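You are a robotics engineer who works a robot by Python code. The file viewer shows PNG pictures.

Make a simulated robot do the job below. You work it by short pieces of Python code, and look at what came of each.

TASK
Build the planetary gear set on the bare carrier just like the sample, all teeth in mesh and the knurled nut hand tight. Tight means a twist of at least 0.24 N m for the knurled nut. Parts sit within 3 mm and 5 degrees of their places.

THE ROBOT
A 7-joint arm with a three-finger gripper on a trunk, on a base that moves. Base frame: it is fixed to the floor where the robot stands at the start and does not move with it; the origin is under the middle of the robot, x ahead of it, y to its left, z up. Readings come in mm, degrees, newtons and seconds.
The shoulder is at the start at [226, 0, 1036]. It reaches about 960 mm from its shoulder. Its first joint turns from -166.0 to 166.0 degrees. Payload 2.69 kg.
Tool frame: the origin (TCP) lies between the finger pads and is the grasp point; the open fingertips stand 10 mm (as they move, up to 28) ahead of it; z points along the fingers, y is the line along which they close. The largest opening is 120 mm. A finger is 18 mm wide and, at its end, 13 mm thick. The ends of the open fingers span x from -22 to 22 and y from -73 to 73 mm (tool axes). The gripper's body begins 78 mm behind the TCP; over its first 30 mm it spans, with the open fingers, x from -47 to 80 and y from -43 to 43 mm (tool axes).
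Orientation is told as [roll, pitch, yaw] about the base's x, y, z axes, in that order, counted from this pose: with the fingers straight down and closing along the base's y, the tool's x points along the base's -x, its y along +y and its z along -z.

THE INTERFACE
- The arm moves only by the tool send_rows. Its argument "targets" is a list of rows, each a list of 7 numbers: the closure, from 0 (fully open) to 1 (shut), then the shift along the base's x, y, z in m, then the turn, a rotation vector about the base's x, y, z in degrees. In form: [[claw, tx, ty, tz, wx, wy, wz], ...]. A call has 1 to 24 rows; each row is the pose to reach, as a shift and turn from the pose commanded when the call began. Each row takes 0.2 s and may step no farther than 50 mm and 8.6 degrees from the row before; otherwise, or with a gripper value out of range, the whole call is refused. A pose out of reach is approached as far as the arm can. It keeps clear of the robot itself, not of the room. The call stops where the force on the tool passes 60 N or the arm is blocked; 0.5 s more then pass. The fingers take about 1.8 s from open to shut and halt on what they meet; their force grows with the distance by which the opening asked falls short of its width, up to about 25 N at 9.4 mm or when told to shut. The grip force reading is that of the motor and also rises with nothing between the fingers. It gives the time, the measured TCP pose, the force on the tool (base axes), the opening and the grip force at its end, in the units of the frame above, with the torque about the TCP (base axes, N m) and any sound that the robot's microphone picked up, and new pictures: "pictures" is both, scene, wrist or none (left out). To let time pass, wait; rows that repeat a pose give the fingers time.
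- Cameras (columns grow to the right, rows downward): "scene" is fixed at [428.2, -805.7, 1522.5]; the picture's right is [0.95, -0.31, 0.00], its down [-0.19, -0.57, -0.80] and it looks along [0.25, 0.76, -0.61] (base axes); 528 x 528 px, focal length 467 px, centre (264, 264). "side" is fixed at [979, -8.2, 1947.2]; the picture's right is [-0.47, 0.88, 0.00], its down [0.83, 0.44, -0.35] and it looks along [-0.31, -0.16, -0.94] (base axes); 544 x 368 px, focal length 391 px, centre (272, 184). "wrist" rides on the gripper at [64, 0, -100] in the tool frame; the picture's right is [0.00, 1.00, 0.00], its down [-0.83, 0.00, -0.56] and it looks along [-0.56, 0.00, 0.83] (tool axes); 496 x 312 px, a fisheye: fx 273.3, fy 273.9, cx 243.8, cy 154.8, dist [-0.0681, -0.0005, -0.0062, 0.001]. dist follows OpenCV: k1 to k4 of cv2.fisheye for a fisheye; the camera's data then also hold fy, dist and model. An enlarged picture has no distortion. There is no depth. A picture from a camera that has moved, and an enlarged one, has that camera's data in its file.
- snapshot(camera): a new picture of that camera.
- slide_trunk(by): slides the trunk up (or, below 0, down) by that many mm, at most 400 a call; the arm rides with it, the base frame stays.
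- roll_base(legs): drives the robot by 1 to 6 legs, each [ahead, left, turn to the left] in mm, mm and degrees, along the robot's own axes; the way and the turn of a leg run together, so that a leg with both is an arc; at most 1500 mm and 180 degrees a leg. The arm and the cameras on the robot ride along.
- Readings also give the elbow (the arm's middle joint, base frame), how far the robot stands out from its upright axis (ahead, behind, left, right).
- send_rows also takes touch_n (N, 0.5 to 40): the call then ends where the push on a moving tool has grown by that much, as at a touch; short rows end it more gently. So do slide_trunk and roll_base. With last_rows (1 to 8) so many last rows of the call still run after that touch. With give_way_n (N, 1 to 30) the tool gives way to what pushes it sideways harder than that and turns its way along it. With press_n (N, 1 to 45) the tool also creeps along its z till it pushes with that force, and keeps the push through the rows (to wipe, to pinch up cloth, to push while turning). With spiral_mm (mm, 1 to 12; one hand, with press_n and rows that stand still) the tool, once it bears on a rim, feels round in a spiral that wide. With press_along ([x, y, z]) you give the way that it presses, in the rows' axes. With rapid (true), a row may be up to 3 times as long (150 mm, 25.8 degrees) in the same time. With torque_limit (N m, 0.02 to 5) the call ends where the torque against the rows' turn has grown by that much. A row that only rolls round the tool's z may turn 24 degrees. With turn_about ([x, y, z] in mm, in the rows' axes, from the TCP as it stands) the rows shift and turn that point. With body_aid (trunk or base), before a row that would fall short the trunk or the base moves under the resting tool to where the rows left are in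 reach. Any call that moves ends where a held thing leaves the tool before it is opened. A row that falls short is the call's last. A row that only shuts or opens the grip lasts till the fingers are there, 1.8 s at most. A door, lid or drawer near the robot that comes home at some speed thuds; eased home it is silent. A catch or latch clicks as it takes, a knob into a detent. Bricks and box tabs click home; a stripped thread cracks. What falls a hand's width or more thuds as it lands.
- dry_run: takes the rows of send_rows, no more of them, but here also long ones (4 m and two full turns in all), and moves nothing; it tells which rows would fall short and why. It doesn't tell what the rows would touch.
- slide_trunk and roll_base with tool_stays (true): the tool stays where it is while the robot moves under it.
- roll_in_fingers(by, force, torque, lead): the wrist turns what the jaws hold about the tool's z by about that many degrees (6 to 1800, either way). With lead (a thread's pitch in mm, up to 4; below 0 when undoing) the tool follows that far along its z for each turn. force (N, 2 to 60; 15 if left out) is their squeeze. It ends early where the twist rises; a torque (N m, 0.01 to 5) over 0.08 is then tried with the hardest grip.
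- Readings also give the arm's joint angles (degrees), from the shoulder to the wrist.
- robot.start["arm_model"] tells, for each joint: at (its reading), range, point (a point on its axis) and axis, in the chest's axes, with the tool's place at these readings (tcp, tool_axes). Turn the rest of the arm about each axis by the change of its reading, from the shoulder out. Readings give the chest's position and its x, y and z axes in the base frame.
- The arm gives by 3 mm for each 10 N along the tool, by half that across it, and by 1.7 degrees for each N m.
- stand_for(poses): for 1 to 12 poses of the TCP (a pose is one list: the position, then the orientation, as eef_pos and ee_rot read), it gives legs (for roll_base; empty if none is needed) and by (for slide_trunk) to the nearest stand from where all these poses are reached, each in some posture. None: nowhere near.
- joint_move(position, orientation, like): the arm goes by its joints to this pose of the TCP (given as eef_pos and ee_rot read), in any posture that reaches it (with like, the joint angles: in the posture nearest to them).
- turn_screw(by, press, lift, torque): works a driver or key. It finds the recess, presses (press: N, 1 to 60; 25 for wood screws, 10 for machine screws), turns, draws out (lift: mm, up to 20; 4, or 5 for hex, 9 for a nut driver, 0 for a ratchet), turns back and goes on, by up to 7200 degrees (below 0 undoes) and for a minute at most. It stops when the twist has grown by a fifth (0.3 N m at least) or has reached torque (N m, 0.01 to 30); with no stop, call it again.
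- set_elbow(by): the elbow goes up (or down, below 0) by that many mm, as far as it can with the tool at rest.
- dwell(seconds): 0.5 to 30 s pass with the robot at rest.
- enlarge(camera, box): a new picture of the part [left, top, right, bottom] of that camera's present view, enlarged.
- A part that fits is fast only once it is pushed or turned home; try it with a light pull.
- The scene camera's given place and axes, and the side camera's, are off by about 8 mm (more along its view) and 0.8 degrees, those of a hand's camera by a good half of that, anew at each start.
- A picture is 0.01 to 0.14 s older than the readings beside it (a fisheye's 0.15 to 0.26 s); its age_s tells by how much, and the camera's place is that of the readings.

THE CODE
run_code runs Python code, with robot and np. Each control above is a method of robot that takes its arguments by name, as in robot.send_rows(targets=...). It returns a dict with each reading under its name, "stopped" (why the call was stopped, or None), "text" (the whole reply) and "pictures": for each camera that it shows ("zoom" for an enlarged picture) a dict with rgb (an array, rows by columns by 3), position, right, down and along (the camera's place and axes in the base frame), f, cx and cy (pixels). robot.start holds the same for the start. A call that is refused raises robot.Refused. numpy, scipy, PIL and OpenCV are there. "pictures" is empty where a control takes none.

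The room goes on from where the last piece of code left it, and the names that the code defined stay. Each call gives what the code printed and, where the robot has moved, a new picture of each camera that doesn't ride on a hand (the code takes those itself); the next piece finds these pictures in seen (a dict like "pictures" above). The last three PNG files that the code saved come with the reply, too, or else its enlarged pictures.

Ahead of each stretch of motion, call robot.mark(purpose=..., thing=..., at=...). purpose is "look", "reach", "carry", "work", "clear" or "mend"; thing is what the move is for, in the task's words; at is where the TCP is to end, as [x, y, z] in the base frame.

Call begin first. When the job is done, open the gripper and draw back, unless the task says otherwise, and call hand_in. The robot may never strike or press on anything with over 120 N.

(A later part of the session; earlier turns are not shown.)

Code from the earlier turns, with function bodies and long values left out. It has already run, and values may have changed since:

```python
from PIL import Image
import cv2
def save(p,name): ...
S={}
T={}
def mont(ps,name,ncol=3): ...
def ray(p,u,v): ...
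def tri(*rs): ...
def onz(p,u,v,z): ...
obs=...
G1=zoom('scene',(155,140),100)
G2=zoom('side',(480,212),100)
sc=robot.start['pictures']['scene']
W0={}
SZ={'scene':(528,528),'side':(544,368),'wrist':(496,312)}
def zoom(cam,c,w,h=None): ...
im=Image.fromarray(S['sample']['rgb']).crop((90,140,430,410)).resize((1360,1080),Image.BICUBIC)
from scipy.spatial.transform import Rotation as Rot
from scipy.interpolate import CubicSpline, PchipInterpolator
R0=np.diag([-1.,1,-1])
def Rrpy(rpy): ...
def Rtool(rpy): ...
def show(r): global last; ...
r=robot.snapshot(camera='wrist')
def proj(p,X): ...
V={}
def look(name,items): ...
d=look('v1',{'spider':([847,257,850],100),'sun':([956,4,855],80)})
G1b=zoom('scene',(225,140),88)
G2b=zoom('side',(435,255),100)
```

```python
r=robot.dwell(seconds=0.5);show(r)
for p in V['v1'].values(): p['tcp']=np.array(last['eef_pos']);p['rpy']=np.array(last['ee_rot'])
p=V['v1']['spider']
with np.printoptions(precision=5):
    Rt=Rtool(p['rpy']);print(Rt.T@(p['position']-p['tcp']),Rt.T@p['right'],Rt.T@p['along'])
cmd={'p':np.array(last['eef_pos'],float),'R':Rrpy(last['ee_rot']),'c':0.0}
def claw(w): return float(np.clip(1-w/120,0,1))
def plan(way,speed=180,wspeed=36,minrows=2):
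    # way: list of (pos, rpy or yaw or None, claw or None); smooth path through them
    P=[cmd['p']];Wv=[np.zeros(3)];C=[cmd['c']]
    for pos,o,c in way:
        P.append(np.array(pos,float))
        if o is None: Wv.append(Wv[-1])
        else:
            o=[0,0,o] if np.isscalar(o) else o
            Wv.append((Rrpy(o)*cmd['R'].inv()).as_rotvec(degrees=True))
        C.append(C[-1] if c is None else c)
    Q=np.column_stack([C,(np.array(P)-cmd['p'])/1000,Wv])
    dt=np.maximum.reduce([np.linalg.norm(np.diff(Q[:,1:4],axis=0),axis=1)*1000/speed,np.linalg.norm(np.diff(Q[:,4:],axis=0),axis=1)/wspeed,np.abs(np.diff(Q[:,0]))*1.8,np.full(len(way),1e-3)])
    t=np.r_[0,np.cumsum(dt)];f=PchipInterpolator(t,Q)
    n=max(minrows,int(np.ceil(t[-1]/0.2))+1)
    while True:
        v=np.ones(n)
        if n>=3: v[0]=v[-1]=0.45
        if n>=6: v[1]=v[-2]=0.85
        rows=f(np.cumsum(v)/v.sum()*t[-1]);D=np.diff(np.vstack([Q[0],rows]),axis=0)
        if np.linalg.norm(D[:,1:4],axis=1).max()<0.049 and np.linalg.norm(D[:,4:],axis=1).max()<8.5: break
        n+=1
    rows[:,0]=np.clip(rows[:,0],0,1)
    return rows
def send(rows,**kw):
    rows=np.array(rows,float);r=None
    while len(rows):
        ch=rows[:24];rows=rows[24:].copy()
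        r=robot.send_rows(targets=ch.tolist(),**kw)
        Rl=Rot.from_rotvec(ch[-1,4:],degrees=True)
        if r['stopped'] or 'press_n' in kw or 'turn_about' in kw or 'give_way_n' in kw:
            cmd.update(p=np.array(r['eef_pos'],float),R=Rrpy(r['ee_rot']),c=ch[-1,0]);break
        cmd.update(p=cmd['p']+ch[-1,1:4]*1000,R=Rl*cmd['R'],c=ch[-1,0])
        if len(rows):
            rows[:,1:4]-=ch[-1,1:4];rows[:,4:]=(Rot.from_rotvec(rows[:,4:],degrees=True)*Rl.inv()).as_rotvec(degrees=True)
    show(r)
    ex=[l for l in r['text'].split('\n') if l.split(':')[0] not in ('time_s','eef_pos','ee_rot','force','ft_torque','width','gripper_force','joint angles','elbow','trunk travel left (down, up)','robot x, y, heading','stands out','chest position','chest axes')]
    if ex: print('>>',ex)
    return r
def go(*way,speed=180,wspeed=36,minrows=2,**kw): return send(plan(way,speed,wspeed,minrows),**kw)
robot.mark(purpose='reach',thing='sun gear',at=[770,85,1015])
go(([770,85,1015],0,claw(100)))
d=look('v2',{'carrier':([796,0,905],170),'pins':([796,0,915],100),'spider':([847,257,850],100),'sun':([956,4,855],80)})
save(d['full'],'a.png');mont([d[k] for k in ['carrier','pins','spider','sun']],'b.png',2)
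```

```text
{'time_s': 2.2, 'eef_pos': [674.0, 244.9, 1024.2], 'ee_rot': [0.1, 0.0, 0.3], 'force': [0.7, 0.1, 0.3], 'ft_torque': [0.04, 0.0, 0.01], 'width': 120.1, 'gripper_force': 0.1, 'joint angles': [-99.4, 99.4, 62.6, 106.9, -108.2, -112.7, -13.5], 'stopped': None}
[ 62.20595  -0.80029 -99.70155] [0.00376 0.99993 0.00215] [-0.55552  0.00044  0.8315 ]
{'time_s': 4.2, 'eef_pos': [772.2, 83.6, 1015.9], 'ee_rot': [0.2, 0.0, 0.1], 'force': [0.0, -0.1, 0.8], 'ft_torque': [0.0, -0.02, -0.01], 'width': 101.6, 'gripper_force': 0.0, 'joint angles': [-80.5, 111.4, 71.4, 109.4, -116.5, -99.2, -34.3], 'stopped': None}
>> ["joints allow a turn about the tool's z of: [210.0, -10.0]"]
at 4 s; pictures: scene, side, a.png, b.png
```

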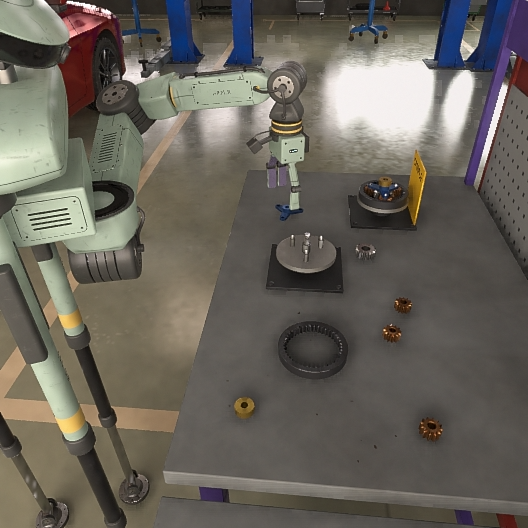

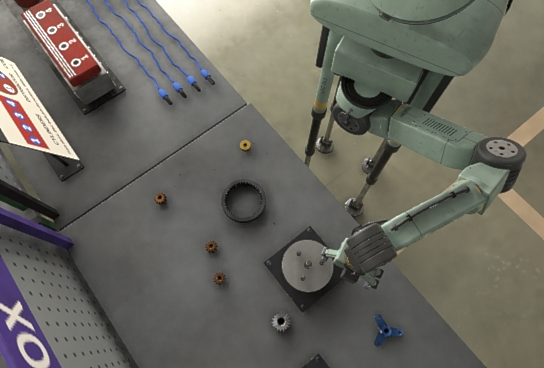

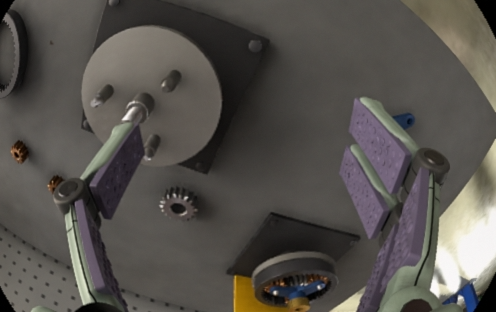

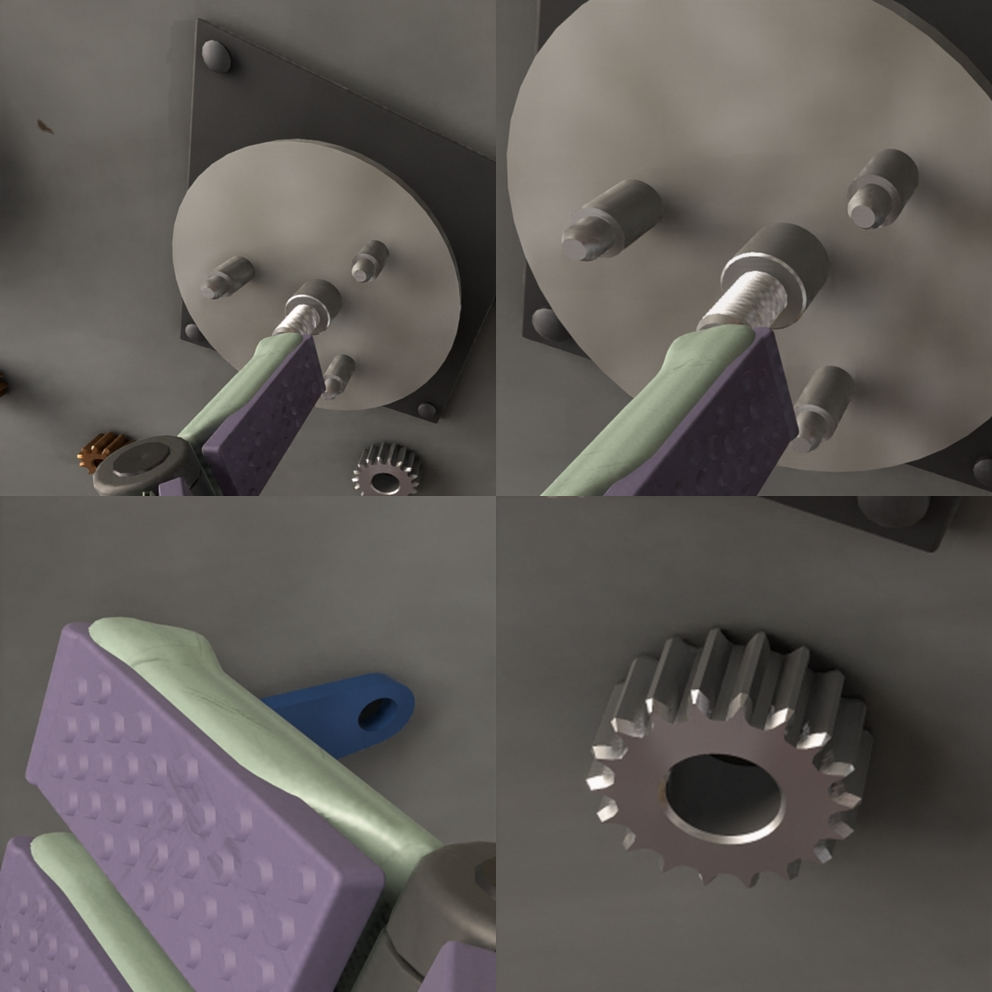

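```python
p=V['v2']['sun']
with np.printoptions(precision=5):
    Rt=Rtool(p['rpy']);print(Rt.T@(p['position']-p['tcp']),Rt.T@p['right'],Rt.T@p['along'])
    for k,p in V['v2'].items(): print(k,p['position'],p['right'],p['along'])
    for k,p in V['v1'].items(): print(k,p['position'],p['right'],p['along'])
for a in [30,60,90,-60,-130]:
    print(a,robot.dry_run(targets=[[0.4,0.02,-0.09,-0.03,0,0,a]])['text'])
print(last['text'])
```

```text
[ 63.60025   0.25832 -99.4997 ] [0.00525 1.00001 0.00149] [-0.55551  0.00173  0.83151]
full [ 708.6   83.4 1115.4] [-0.007  1.     0.002] [ 0.5555  0.0056 -0.8315]
carrier [ 708.6   83.4 1115.4] [-0.007  1.     0.002] [ 0.5555  0.0056 -0.8315]
pins [ 708.6   83.4 1115.4] [-0.007  1.     0.002] [ 0.5555  0.0056 -0.8315]
spider [ 708.6   83.4 1115.4] [-0.007  1.     0.002] [ 0.5555  0.0056 -0.8315]
sun [ 708.6   83.4 1115.4] [-0.007  1.     0.002] [ 0.5555  0.0056 -0.8315]
full [ 611.8  243.6 1123.9] [-0.009   0.9999 -0.0004] [ 0.5555  0.0048 -0.8315]
spider [ 611.8  243.6 1123.9] [-0.009   0.9999 -0.0004] [ 0.5555  0.0048 -0.8315]
sun [ 611.8  243.6 1123.9] [-0.009   0.9999 -0.0004] [ 0.5555  0.0048 -0.8315]
30 every row is in reach
60 every row is in reach
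90 every row is in reach
-60 every row is in reach
-130 every row is in reach
time_s: 4.2
eef_pos: [772.2, 83.6, 1015.9]
ee_rot: [0.2, 0.0, 0.1]
force: [0.0, -0.1, 0.8]
ft_torque: [0.0, -0.02, -0.01]
width: 101.6
gripper_force: 0.0
joint angles: [-80.5, 111.4, 71.4, 109.4, -116.5, -99.2, -34.3]
elbow: [464.5, 255.1, 1177.3]
joints allow a turn about the tool's z of: [210.0, -10.0]
trunk travel left (down, up): [-613.0, 0.0]
robot x, y, heading: [150.4, -70.6, 0.5]
stands out: [672.0, 306.0, 397.0, 306.0]
chest position: [277.1, -67.1, 1037.9]
chest axes: [[1.0, 0.0063, 0.0001], [-0.0063, 1.0, -0.0001], [-0.0001, 0.0001, 1.0]]
at 4 s; pictures: scene, side
```

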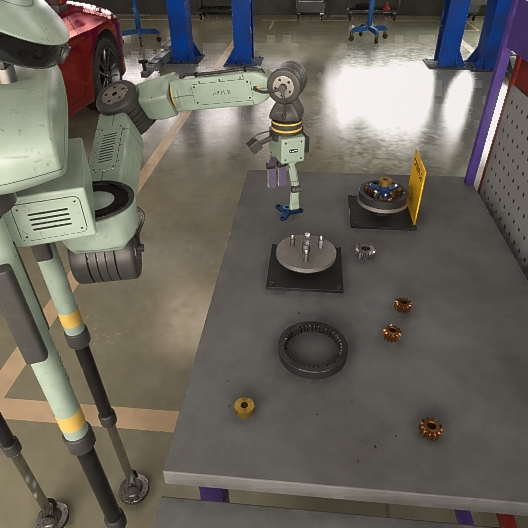

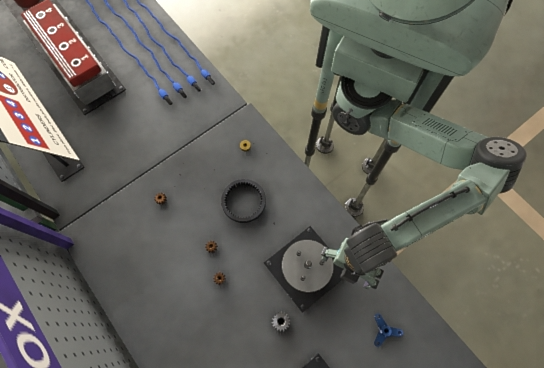

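```python
from scipy.ndimage import map_coordinates, gaussian_filter
from scipy.optimize import least_squares, minimize
def ortho(p,C,half,n=480):
    # top view, x to the right, y up
    s=(np.arange(n)+0.5)/n*2*half-half
    X,Y=np.meshgrid(C[0]+s,C[1]-s)
    uv=proj(p,np.column_stack([X.ravel(),Y.ravel(),np.full(X.size,C[2])]))-0.5
    return cv2.remap(np.asarray(p['rgb']).astype(np.uint8),uv[:,0].reshape(n,n).astype(np.float32),uv[:,1].reshape(n,n).astype(np.float32),cv2.INTER_CUBIC)
def odraw(im,C,half,pts,col=(0,255,0),dots=True):
    n=im.shape[0];q=np.column_stack([(pts[:,0]-C[0]+half),(C[1]-pts[:,1]+half)])/(2*half)*n-0.5
    for a in q: cv2.circle(im,(int(round(a[0]*16)),int(round(a[1]*16))),10,col,-1,cv2.LINE_AA,4)
    return im
def grad(p,s):
    key=('g',s)
    if key not in p:
        im=np.sqrt(np.asarray(p['rgb']).astype(float)+4)
        p[key]=[(gaussian_filter(im[...,c],s,order=(0,1)),gaussian_filter(im[...,c],s,order=(1,0))) for c in range(3)]
    return p[key]
def escore(p,P,Tn,s):
    uv=proj(p,P);t=proj(p,P+0.05*Tn)-uv;t/=np.linalg.norm(t,axis=1)[:,None]+1e-12
    co=[uv[:,1]-0.5,uv[:,0]-0.5];e=0
    for gx,gy in grad(p,s):
        e=e+(map_coordinates(gx,co,order=1)*t[:,1]-map_coordinates(gy,co,order=1)*t[:,0])**2
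    return np.mean(np.log1p(np.sqrt(e)*s/0.12))
def circ(C,r,n=120):
    a=np.arange(n)*2*np.pi/n
    return np.array(C)+np.column_stack([r*np.cos(a),r*np.sin(a),0*a]),np.column_stack([-np.sin(a),np.cos(a),0*a])
def fitc(p,C,r,search=1.0,dr=0.06,fixr=False):
    C=np.array(C,float);px=np.linalg.norm(C-p['position'])/p['f'];best=(-1,)
    st=max(px*1.5,search/12)
    g=np.arange(-search,search+1e-6,st);s0=max(1.2,round(st/px*0.7,0))
    for rr in ([r] if fixr else np.linspace(r*(1-dr),r*(1+dr),int(min(7,max(3,2*r*dr/st+1))))):
        for dx in g:
            for dy in g:
                e=escore(p,*circ(C+[dx,dy,0],rr,60),s0)
                if e>best[0]: best=(e,dx,dy,rr)
    x=np.array(best[1:])
    for s in (s0,1.0):
        o=minimize(lambda x:-escore(p,*circ(C+[x[0],x[1],0],r if fixr else x[2],240),s),x,method='Nelder-Mead',options=dict(initial_simplex=np.vstack([x,x+np.eye(3)*px*0.7]),xatol=1e-3,fatol=1e-6));x=o.x
    return C+[x[0],x[1],0],(r if fixr else x[2]),-o.fun
ims=[]
for p in [T['sun'],S['sun'],V['v2']['sun'],V['v1']['sun']]:
    ims.append(ortho(p,[956,4,860],35))
for p in [T['carrier'],V['v2']['pins']]:
    ims.append(ortho(p,[796,0,921.7],50))
mont(ims,'a.png')
```

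```text
at 4 s; pictures: a.png
```

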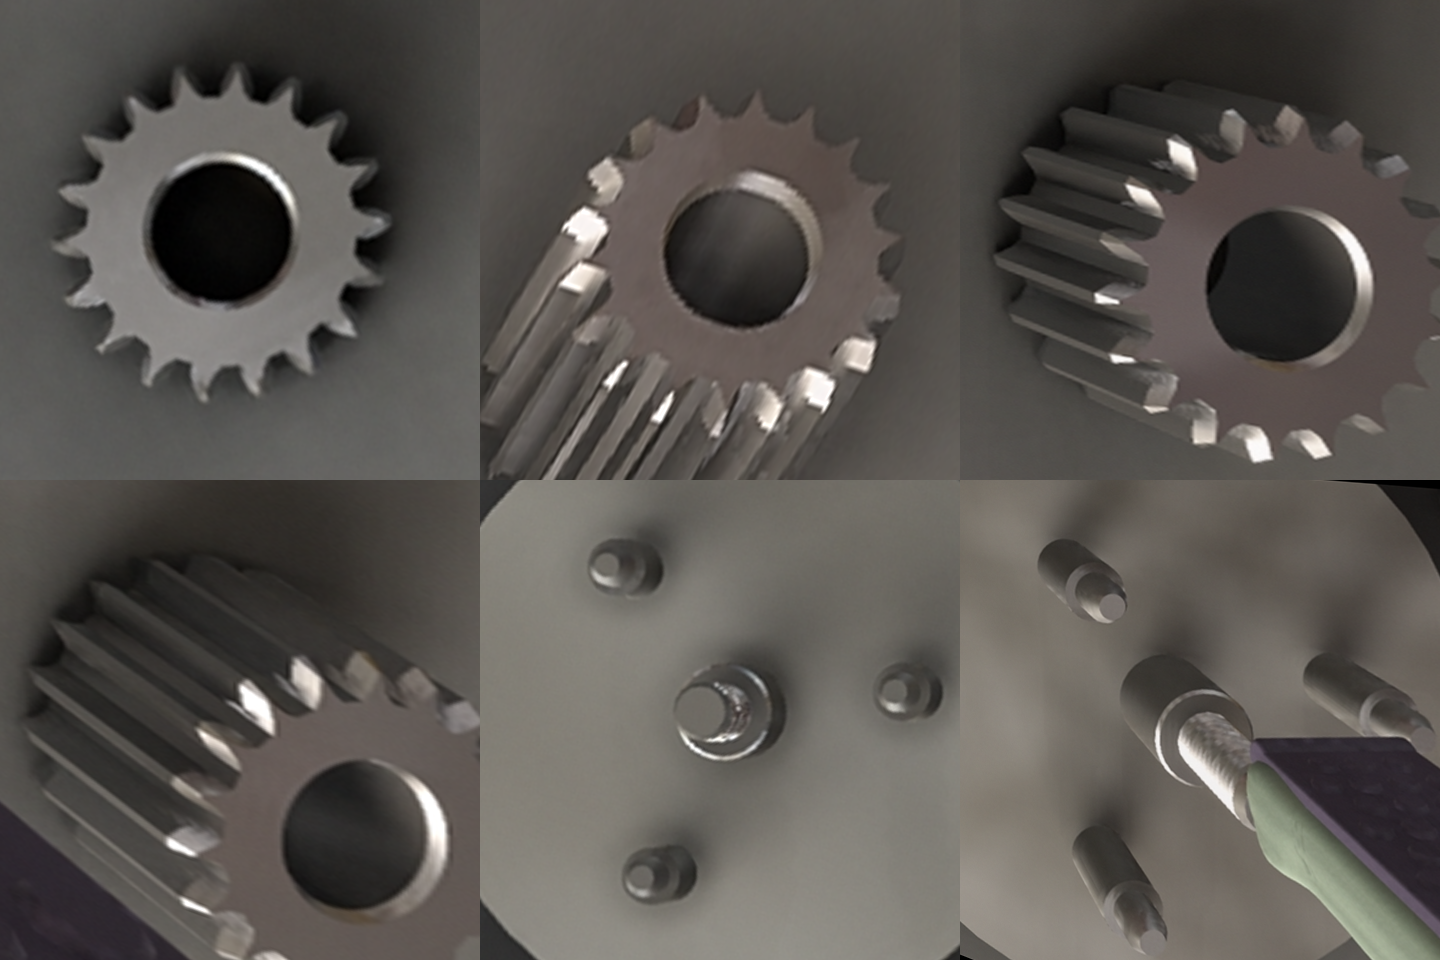

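```python
G1c=zoom('scene',(287,165),88);tcpG=[robot.start,{'eef_pos':[675.4,243.8,1024.4],'ee_rot':[0.1,0,0.4]},last]
d=look('v2',{'p2':([871,-263,858],60),'sample':([1093,167,925],170)})
robot.mark(purpose='reach',thing='sun gear',at=[955,3,925])
cmd.update(p=np.array(last['eef_pos'],float),R=Rrpy([0.1,0,0.15]))
go(([885,28,998],-4,claw(80)),([955,3,925],-6.5,claw(66)))
d=look('v3',{'sun':([956,3,858],75),'thumb':(np.array(last['eef_pos'])+Rtool(last['ee_rot'])@[0,-36,15],70),'fing':(np.array(last['eef_pos'])+Rtool(last['ee_rot'])@[0,36,15],70)})
G1d=zoom('scene',proj(sc,[955,3,945])[0],100);tcpG.append(last)
mont([d['full'],d['sun'],d['thumb'],d['fing'],G1d,V['v2']['sample']],'a.png')
```

```text
{'time_s': 6.3, 'eef_pos': [956.0, 1.5, 925.4], 'ee_rot': [-0.3, 0.1, -6.6], 'force': [-0.8, 0.1, 0.4], 'ft_torque': [0.02, 0.02, 0.01], 'width': 65.6, 'gripper_force': 0.1, 'joint angles': [-47.3, 104.9, 89.0, 79.7, -104.9, -93.7, -26.0], 'stopped': None}
>> ["joints allow a turn about the tool's z of: [200.0, -150.0]"]
at 6 s; pictures: scene, side, a.png
```

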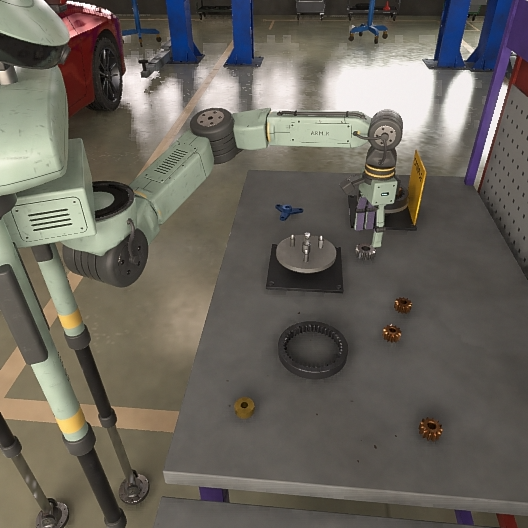

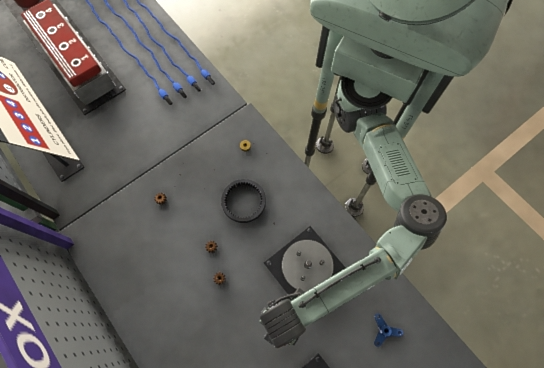

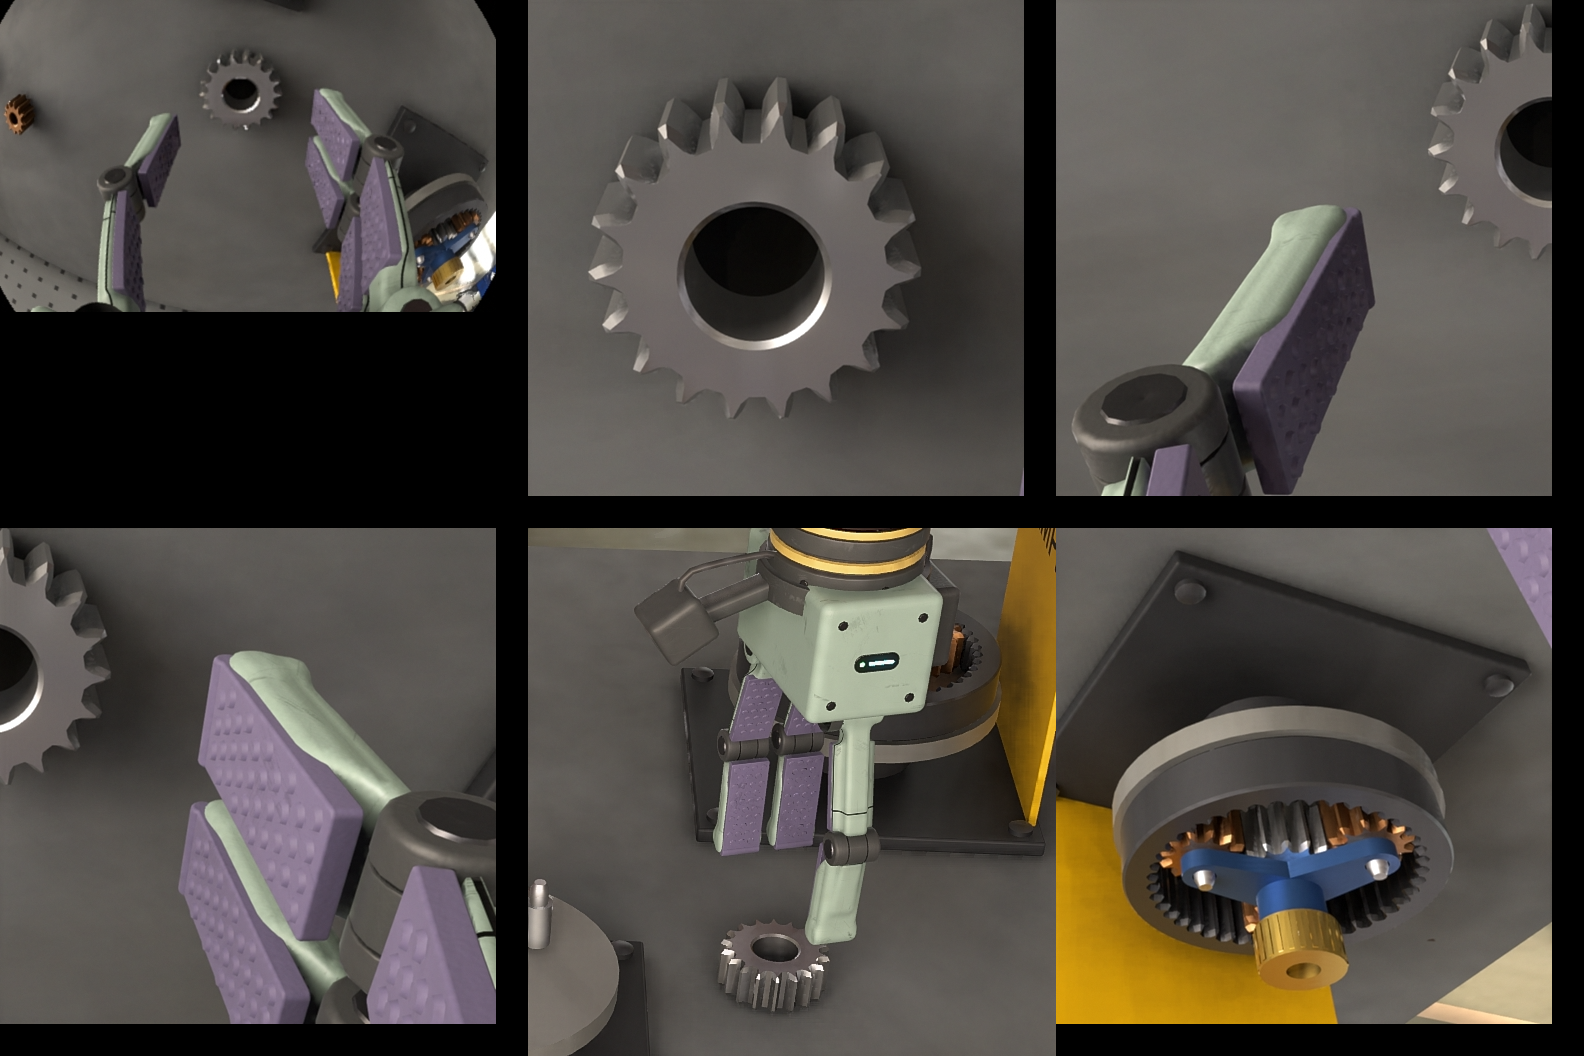

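```python
for p in S.values(): p['cam']='scene'
for p in T.values(): p['cam']='side'
for p in W0.values(): p['view']='v0'
G1['cam']='scene';G2['cam']='side'
look('v3',{'p1':([937,-197,858],60)})
OBS=[];chk=[]
def addc(name,p,uv,z,r,search=0.8,dr=0.08,sig=0.5,**k):
    C=onz(p,*uv,z) if len(uv)==2 else np.array(uv,float)
    C,rr,e=fitc(p,C,r,search,dr,**k)
    OBS.append(dict(n=name,p=p,uv=proj(p,C)[0],ang=rr/np.linalg.norm(C-p['position']),sig=sig))
    im=odraw(ortho(p,C,rr*1.5,200),C,rr*1.5,circ(C,rr,16)[0]);cv2.putText(im,f"{len(OBS)-1} {name} {p.get('view',p['cam'])} {rr:.2f}",(2,12),0,0.42,(255,255,0),1);chk.append(im)
    return C,rr
ZR={'spider':(856,6.7),'sp1':(844,4.6),'sp2':(844,4.6),'sp3':(844,4.6),'sun':(860,11.5),'p1':(860,7.3),'p2':(860,7.3),'p3':(860,7.3),'nut':(852,6),'ring':(856,64.5),'stud':(938,5),'pinA':(921.5,2.6),'pinB':(921.5,2.6),'pinC':(921.5,2.6)}
obs['p2']=('p2',(264,255),(272,184))
for k,(n,a,b) in obs.items():
    for p,uv in ((S[n],a),(T[n],b)): addc(k,p,uv,*ZR[k],search=4 if k=='ring' else (2.5 if k=='p2' else 0.8),dr=0.02 if k=='ring' else 0.08)
for k,p,uv in [('spider',W0['spider'],(258,277)),('sp3',W0['spider'],(154,191)),('sp1',W0['spider'],(377,212)),('sp2',W0['spider'],(253,313)),('sun',W0['sun'],(291,234)),('p2',W0['p'],(230,195)),('p1',W0['p'],(369,240)),
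  ('spider',V['v1']['spider'],(218,306)),('sp3',V['v1']['spider'],(68,174)),('sp1',V['v1']['spider'],(395,213)),('sp2',V['v1']['spider'],(189,396)),('sun',V['v1']['sun'],(237,272)),
  ('pinA',V['v2']['pins'],(365,215)),('pinC',V['v2']['pins'],(78,249)),('sun',V['v2']['sun'],(228,302)),('sp1',V['v2']['spider'],(378,219)),('sun',V['v3']['sun'],(226,276))]:
    addc(k,p,uv,*ZR[k])
addc('plate',S['carrier'],(266,234),890.5,69,4,0.02);addc('plate',T['carrier'],(276,189),890.5,69,3,0.02)
addc('plate',V['v2']['carrier'],(319,298),890.5,70,4,0.02)
mont(chk,'a.png',8);mont([V['v2']['p2'],V['v3']['p1'],G1c],'b.png')
```

```text
at 6 s; pictures: a.png, b.png
```

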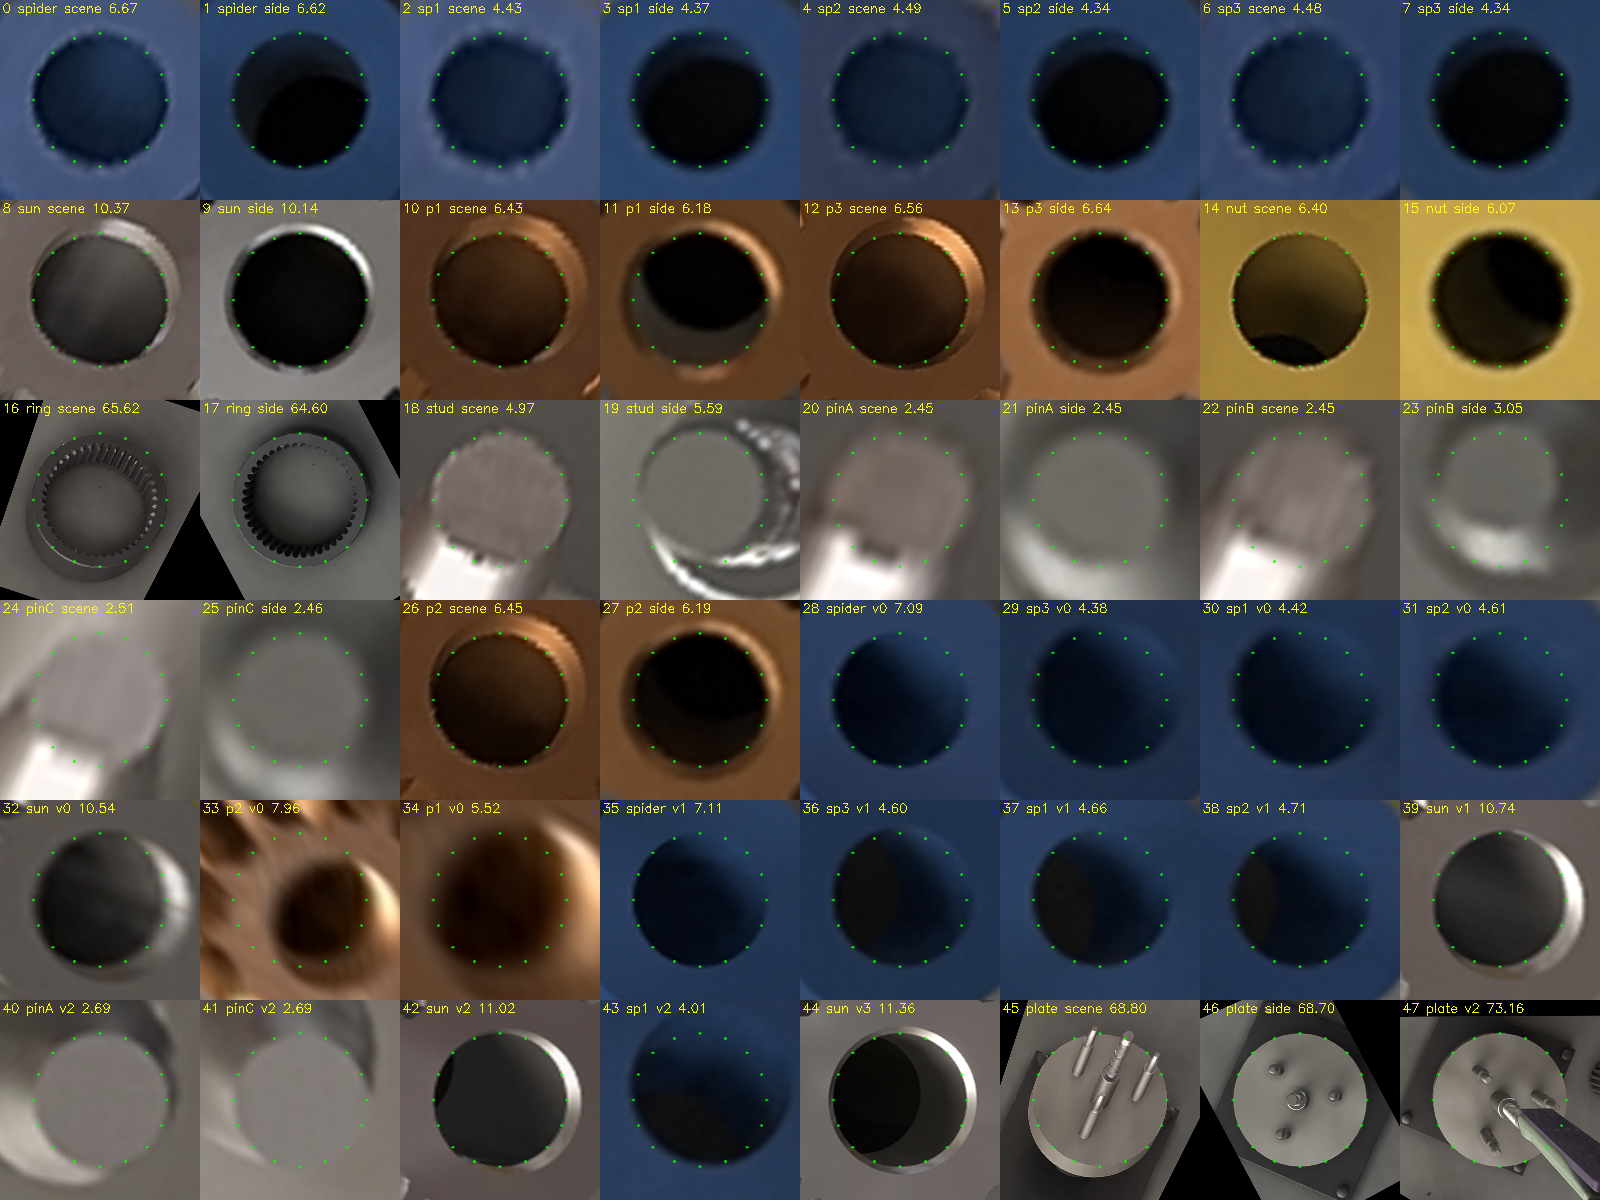

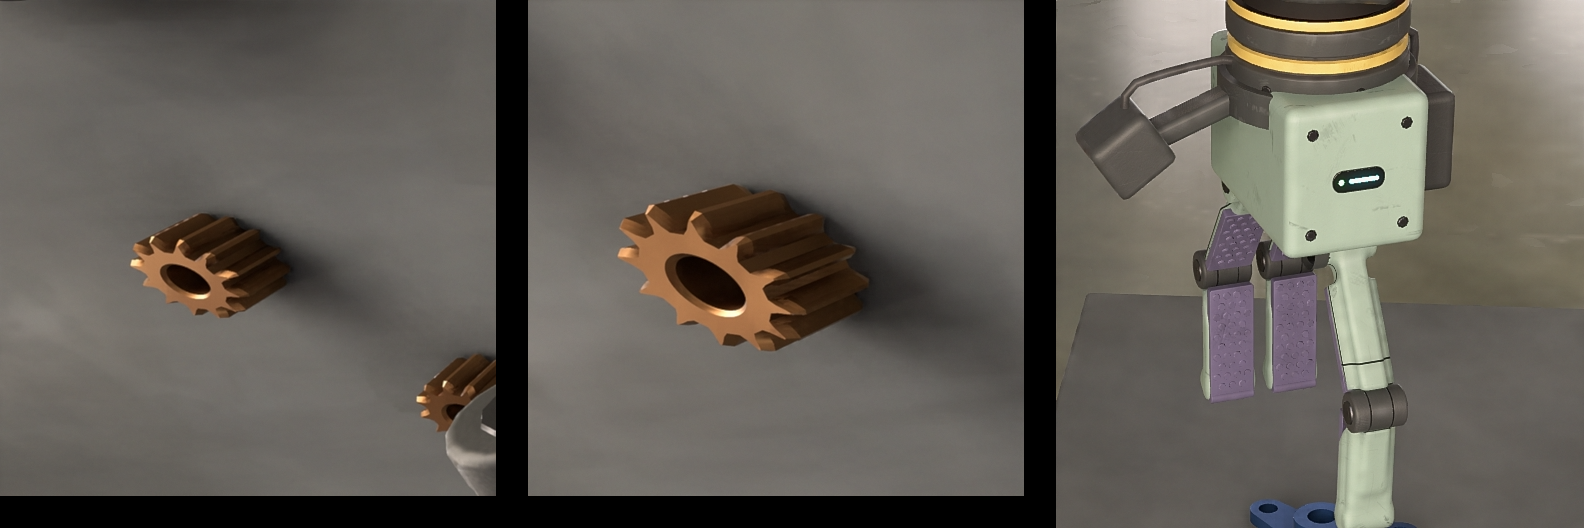

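```python
for i in (19,23,33,34,43): OBS[i]['sig']=4
for i in (8,10,12,26,32,39): OBS[i]['sig']=1.5
addc('p2',V['v2']['p2'],(187,280),870,6.4,sig=1.5);addc('p1',V['v3']['p1'],(183,283),870,6.4,sig=2)
CP=np.array([63.6,0.2,-99.45]);CR=np.column_stack([[0.0038,1,0.0005],[0,0,0],[-0.5561,0.0017,0.8311]]);CR[:,1]=np.cross(CR[:,2],CR[:,0]);CR=Rot.from_matrix(CR).as_matrix()
def camR(p): return Rot.from_matrix(np.column_stack([p['right'],p['down'],p['along']])).as_matrix()
V['v0']=W0
VP={}
def viewpose(v):
    if v not in VP:
        p=next(iter(V[v].values()));Rt=camR(p)@CR.T;VP[v]=(p['position']-Rt@CP,Rt)
    return VP[v]
for g in (G1b,G1c,G1d): g['cam']='scene'
G2b['cam']='side'
def dark(p,uv,r=7):
    im=np.asarray(p['rgb']).astype(float).mean(2);u,v=int(uv[0]),int(uv[1]);w=im[v-r:v+r+1,u-r:u+r+1];m=np.clip((np.percentile(w,85)*0.8-w),0,40)
    yy,xx=np.mgrid[-r:r+1,-r:r+1];return np.array([u+0.5+(m*xx).sum()/m.sum(),v+0.5+(m*yy).sum()/m.sum()])
TOBS=[]  # things that ride on the tool: (picture, view, fn(params)->tool point, uv, sigma)
scr=[lambda q:[q['scr'][0],q['scr'][1],q['scr'][2]],lambda q:[-q['scr'][0],q['scr'][1],q['scr'][2]],lambda q:[q['scr'][0],q['scr'][1],q['scr'][3]],lambda q:[-q['scr'][0],q['scr'][1],q['scr'][3]]]
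for g,v,L in [(G1,'v0',[(230,143),(309,134),(242,225),(321,215)]),(G1b,'v1',[(232,136),(320,125),(238,231),(325,219)]),(G1c,'v2',[(257,135),(351,122),(255,235),(347,221)]),(G1d,'v3',[(315,98),(395,90),(303,178),(381,169)])]:
    for f,uv in zip(scr,L): TOBS.append((g,v,f,dark(g,uv),0.5))
for g,v,L in [(G2,'v0',[(307,58),(245,160)]),(G2b,'v1',[(276,80),(211,178)])]:
    for f,uv in zip((scr[0],scr[3]),L): TOBS.append((g,v,f,dark(g,uv,5),1.0))
def pad(x,s,k): return lambda q:[x,s*q['pad'][0],q['pad'][k]]
for x,k,uv in [(9,1,(305,209)),(-9,1,(319,303)),(9,2,(198,393)),(-9,2,(238,494))]: TOBS.append((V['v3']['thumb'],'v3',pad(x,-1,k),np.array(uv),3))
for x,k,uv in [(22,1,(215,127)),(4,1,(199,235)),(-4,1,(192,275)),(-22,1,(179,360)),(22,2,(335,288)),(4,2,(300,412)),(-4,2,(285,465))]: TOBS.append((V['v3']['fing'],'v3',pad(x,1,k),np.array(uv),3))
for x,uv in [(22,(194,326)),(4,(230,323)),(-4,(247,321)),(-22,(283,317))]: TOBS.append((G1d,'v3',pad(x,1,1),np.array(uv),1.5))
Q={'scene':np.zeros(7),'side':np.zeros(7),'wrist':np.zeros(7),'scr':np.array([21,-43,-145,-90.]),'pad':np.array([32.8,22,-20.]),
   'car':np.array([797,0,903,6,37.5,31,48.]),'spi':np.array([847,257,868,-8,12.]),'rad':np.array([6.8,4.5,10.4,6.4,6.3,65,5,2.5,69.])}
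for k,X in dict(sun=[956,3,871],p1=[937,-197,871],p2=[871,-263,871],p3=[820,-470,871],nut=[548,-333,868],ring=[709,-249,871]).items(): Q[k]=np.array(X,float)
RI={'spider':0,'sp1':1,'sp2':1,'sp3':1,'sun':2,'p1':3,'p2':3,'p3':3,'nut':4,'ring':5,'stud':6,'pinA':7,'pinB':7,'pinC':7,'plate':8}
def pol(r,a,z=0): return np.array([r*np.cos(np.radians(a)),r*np.sin(np.radians(a)),z])
def pt(q,n):
    c=q['car'];s=q['spi']
    if n=='plate': return c[:3]
    if n=='stud': return c[:3]+[0,0,c[6]]
    if n[:3]=='pin': return c[:3]+pol(c[4],c[3]+{'B':0,'A':120,'C':240}[n[3]],c[5])
    if n=='spider': return s[:3]
    if n in('sp1','sp2','sp3'): return s[:3]+pol(c[4],s[3]+{'2':0,'1':120,'3':240}[n[2]],-s[4])
    return q[n]
def rv(w): return cv2.Rodrigues(np.radians(np.asarray(w,float)))[0]
def tpose(q,v):
    t,R=viewpose(v);e=q.get(v,np.zeros(6));return t+e[:3],rv(e[3:])@R
def cor(p,q=None,tool=False):
    q=q or Q;e=q[p['cam']]
    if p['cam']=='wrist':
        t,Rt=(np.zeros(3),R0) if tool else tpose(q,p['view']);pos=t+Rt@(CP+e[:3]);R=Rt@CR@rv(e[3:6])
    else:
        if 'R' not in p: p['R']=camR(p)
        pos=p['position']+e[:3];R=p['R']@rv(e[3:6])
    o=dict(p);o.update(position=pos,right=R[:,0],down=R[:,1],along=R[:,2],f=p['f']*(1+e[6]/100),raw=p)
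    if 'fy' in p:o['fy']=p['fy']*(1+e[6]/100)
    return o
def BA(verbose=True):
    global Q
    views=sorted({o['p']['view'] for o in OBS if 'view' in o['p']}|{t[1] for t in TOBS})
    for v in views: Q.setdefault(v,np.zeros(6))
    keys=list(Q);ix=np.cumsum([0]+[len(Q[k]) for k in keys])
    un=lambda x:{k:x[ix[i]:ix[i+1]] for i,k in enumerate(keys)}
    def res(x,pr=False):
        q=un(x);R=[];cc={}
        def C(p):
            if id(p) not in cc: cc[id(p)]=cor(p,q)
            return cc[id(p)]
        for i,o in enumerate(OBS):
            p=C(o['p']);X=pt(q,o['n']);e=proj(p,X)[0]-o['uv']
            ea=(q['rad'][RI[o['n']]]/np.linalg.norm(X-p['position'])*p['f']-o['ang']*o['p']['f']) if o.get('ang') else 0
            R+=[e/o['sig'],[ea/o['sig']/1.5]]
            if pr and max(abs(e).max(),abs(ea)/1.5)>2*o['sig']: print(i,o['n'],o['p'].get('view',o['p']['cam']),e,round(ea,2))
        for g,v,f,uv,s in TOBS:
            t,Rt=tpose(q,v);e=proj(C(g),t+Rt@np.array(f(q)))[0]-uv;R.append(e/s)
            if pr and abs(e).max()>2*s: print('tool',v,g['cam'],np.array(f(q)),e)
        for k in('scene','side'): R.append(q[k]/[10,10,10,.8,.8,.8,.3])
        R.append(q['wrist']/[5,5,5,.5,.5,.5,.3])
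        for v in views: R.append(q[v]/np.array([.5,.5,.5,.1,.1,.1])/(2.5 if v in('v0','v1') else 1))
        R.append([(q[k][2]-q['sun'][2])/0.3 for k in('p1','p2','p3')]);R.append([(q['pad'][0]-32.8)/0.3])
        return np.concatenate(R)
    o=least_squares(res,np.concatenate([Q[k] for k in keys]),loss='soft_l1',f_scale=1.5,x_scale='jac',max_nfev=40)
    Q=un(o.x);sd_=un(np.sqrt(np.diag(np.linalg.pinv(o.jac.T@o.jac))))
    if verbose:
        res(o.x,True);print('cost',o.cost,len(o.fun))
        for k in keys: print(k,Q[k],'+-',sd_[k])
BA()
```

```text
12 p3 scene [-4.56  2.06] -0.46
29 sp3 v0 [1.   0.27] 0.7
39 sun v1 [-4.69  2.17] 0.48
tool v0 side [  17.15  -42.   -131.16] [6.02 3.01]
tool v0 side [-17.15 -42.   -94.87] [-2.24 -2.06]
tool v1 side [-17.15 -42.   -94.87] [ 2.58 -0.87]
tool v3 wrist [  9.   -34.   -24.99] [10.33 -1.89]
tool v3 wrist [ -9.   -34.   -24.99] [ 1.09 10.53]
tool v3 wrist [ 22.    34.   -24.99] [-7.3 -2.6]
tool v3 wrist [  4.    34.   -24.99] [-7.27  7.67]
cost 97.26906014045724 269
scene [ 0.31  1.97  1.02  0.31 -0.14  0.5  -0.01] +- [3.14 4.05 5.19 0.09 0.14 0.11 0.27]
side [-2.73  0.43 11.64  0.03 -0.2   0.44  0.2 ] +- [2.96 2.71 6.04 0.14 0.14 0.15 0.31]
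wrist [ 0.64 -0.56  3.5   0.09 -0.17  0.64 -0.4 ] +- [0.59 0.38 4.83 0.12 0.14 0.14 0.29]
scr [  17.15  -42.   -131.16  -94.87] +- [0.08 0.84 4.83 4.85]
pad [ 34.    23.65 -24.99] +- [0.32 4.96 4.91]
car [793.94  -2.57 901.13   6.03  37.82  30.87  47.16] +- [0.87 0.65 4.99 0.19 0.16 0.27 0.36]
spi [845.51 253.17 867.71  -8.75  12.24] +- [0.99 1.08 5.06 0.19 0.13]
rad [ 6.69  4.37 10.41  6.33  6.25 64.4   4.93  2.48 68.47] +- [0.12 0.07 0.1  0.2  0.2  0.32 0.28 0.1  0.35]
sun [952.47  -0.37 870.2 ] +- [1.3  0.56 5.03]
p1 [ 932.13 -201.14  870.17] +- [1.49 1.07 5.03]
p2 [ 866.74 -265.76  870.45] +- [1.49 1.29 5.03]
p3 [ 812.95 -471.72  870.51] +- [1.88 2.06 5.04]
nut [ 545.53 -334.3   865.45] +- [1.57 1.85 5.09]
ring [ 705.5  -251.33  871.46] +- [1.29 1.36 5.03]
v0 [ 1.24  2.61 -0.36 -0.07  0.07  0.21] +- [1.07 1.58 0.65 0.13 0.1  0.15]
v1 [ 0.64  3.91 -0.36 -0.13 -0.04  0.21] +- [0.73 1.2  0.55 0.13 0.09 0.15]
v2 [ 0.76  1.01  0.26 -0.05  0.   -0.15] +- [0.7  0.66 0.42 0.09 0.07 0.12]
v3 [ 2.62 -0.28 -0.42 -0.06 -0.02 -0.07] +- [1.22 0.51 0.48 0.1  0.08 0.1 ]
at 6 s; pictures: none, as the robot has not moved
```

```python
def sync(v):
    # take the tool pose of that view (as adjusted) as the commanded pose
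    t,Rt=tpose(Q,v);cmd.update(p=t.copy(),R=Rot.from_matrix(Rt@R0));print('at',t,cmd['R'].as_euler('xyz',degrees=True))
sync('v3')
tg=np.array([*Q['sun'][:2],887.0])-Rtool([0,0,-6.5])@[2.5,0.75,0]
robot.mark(purpose='reach',thing='sun gear',at=tg.tolist())
go((tg+[0.5,0,18],-6.5,claw(62)),(tg,-6.5,claw(60)),speed=70)
def tl(x): return np.array(last['eef_pos'])+Rtool(last['ee_rot'])@np.array(x,float)
d=look('v4',{'sun':(tl([2,0,18]),90)})
chk=[];print(addc('sun',d['sun'],(248,255),872,10.6,search=2.5))
pc=cor(d['sun'],tool=True)
mont([d['sun'],ortho(pc,[0,0,-16],40),chk[0]],'a.png')
```

```text
at [958.82   1.07 925.03] [-0.27  0.15 -6.68]
{'time_s': 7.5, 'eef_pos': [950.4, -1.5, 886.1], 'ee_rot': [0.1, 0.1, -6.2], 'force': [-0.1, -0.3, -1.0], 'ft_torque': [-0.01, 0.02, -0.01], 'width': 59.8, 'gripper_force': 0.1, 'joint angles': [-48.5, 102.5, 91.5, 83.8, -102.5, -90.0, -28.5], 'stopped': None}
>> ["joints allow a turn about the tool's z of: [200.0, -150.0]"]
(array([948.97,   0.49, 872.  ]), np.float64(10.293777688459814))
at 8 s; pictures: scene, side, a.png
```

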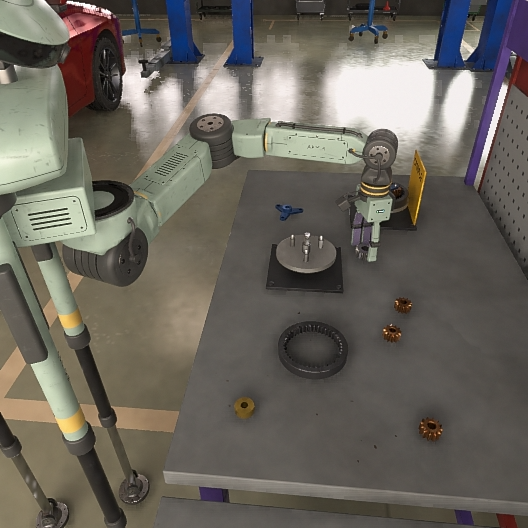

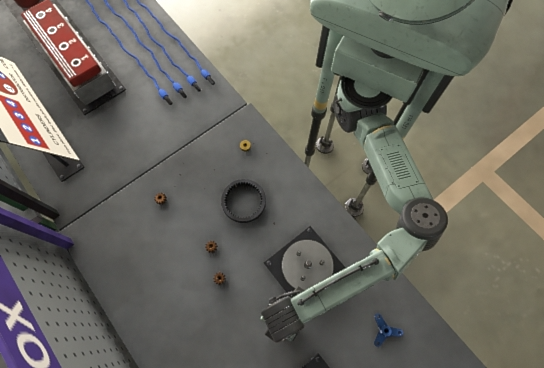

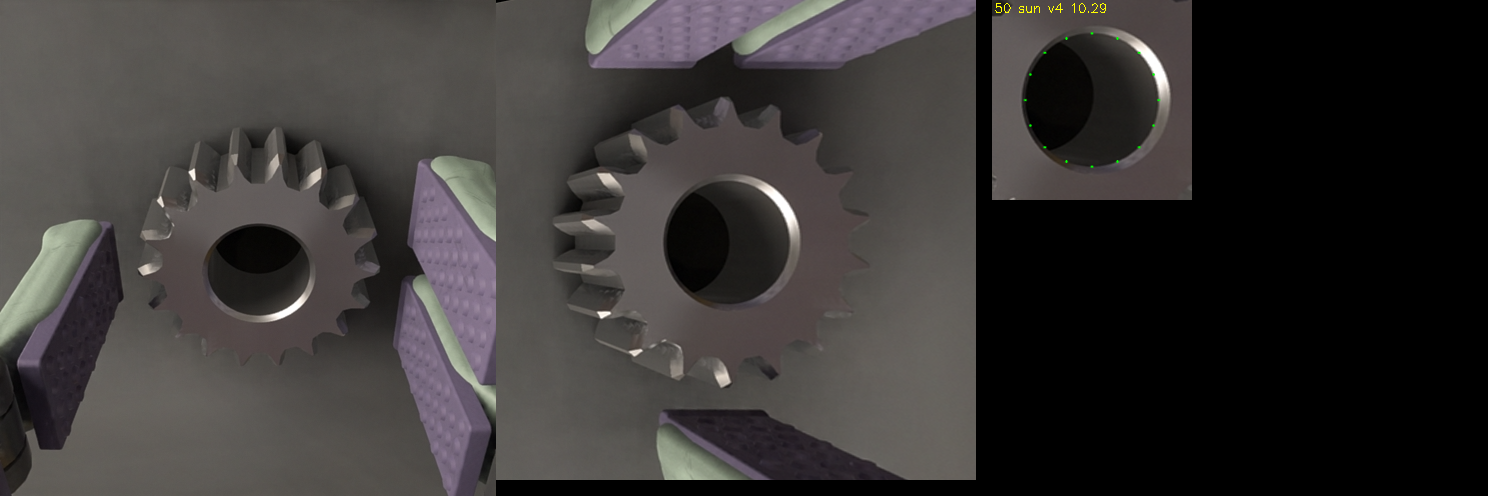

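```python
show(robot.dwell(seconds=0.5))
d=look('v4b',{'sun':(tl([2,0,18]),90)})
for v in('v3','v4','v4b'):
    p=V[v]['sun'];pc=cor(p,tool=True)
    z=-55 if v=='v3' else -17
    C,r,e=fitc(pc,onz(pc,*((226,276) if v=='v3' else (259,271)),z),10.35,1.5,0.02)
    C2,r2,e2=fitc(pc,C+[0,0,1],r+1,0.2,0.01)
    print(v,p['position'],p['tcp'],p['age_s'],C,r,C2,r2,'dist for 10.3',(pc['position'][2]-z)*10.3/r,'for 11.3',(pc['position'][2]-z-1)*11.3/r2)
```

```text
{'time_s': 8.0, 'eef_pos': [950.5, -1.4, 886.3], 'ee_rot': [0.1, 0.1, -6.2], 'force': [0.0, 0.0, 0.7], 'ft_torque': [0.03, 0.0, 0.03], 'width': 59.8, 'gripper_force': 0.0, 'joint angles': [-48.5, 102.6, 91.5, 83.7, -102.5, -90.1, -28.5], 'stopped': None}
v3 [ 893.4    9.2 1025.1] [956.    1.5 925.4] 0.248 [ -5.95  -1.93 -55.  ] 10.423742641470977 [ -5.91  -1.93 -54.  ] 11.504937504159837 dist for 10.3 149.16129572424637 for 11.3 147.28217819924527
v4 [885.9   6.5 984.9] [950.4  -1.5 886.1] 0.243 [ -0.74  -0.43 -17.  ] 10.348270313849273 [ -0.66  -0.38 -16.  ] 11.395351637989318 dist for 10.3 112.42641749905441 for 11.3 111.01651759840455
v4b [886.1   6.7 985.1] [950.5  -1.4 886.3] 0.251 [  1.44   0.2  -17.  ] 10.554500040749275 [  1.54   0.22 -16.  ] 11.64455235472849 dist for 10.3 110.22966073296796 for 11.3 108.64069456007408
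at 8 s; pictures: scene, side, 075_zoom.png
```

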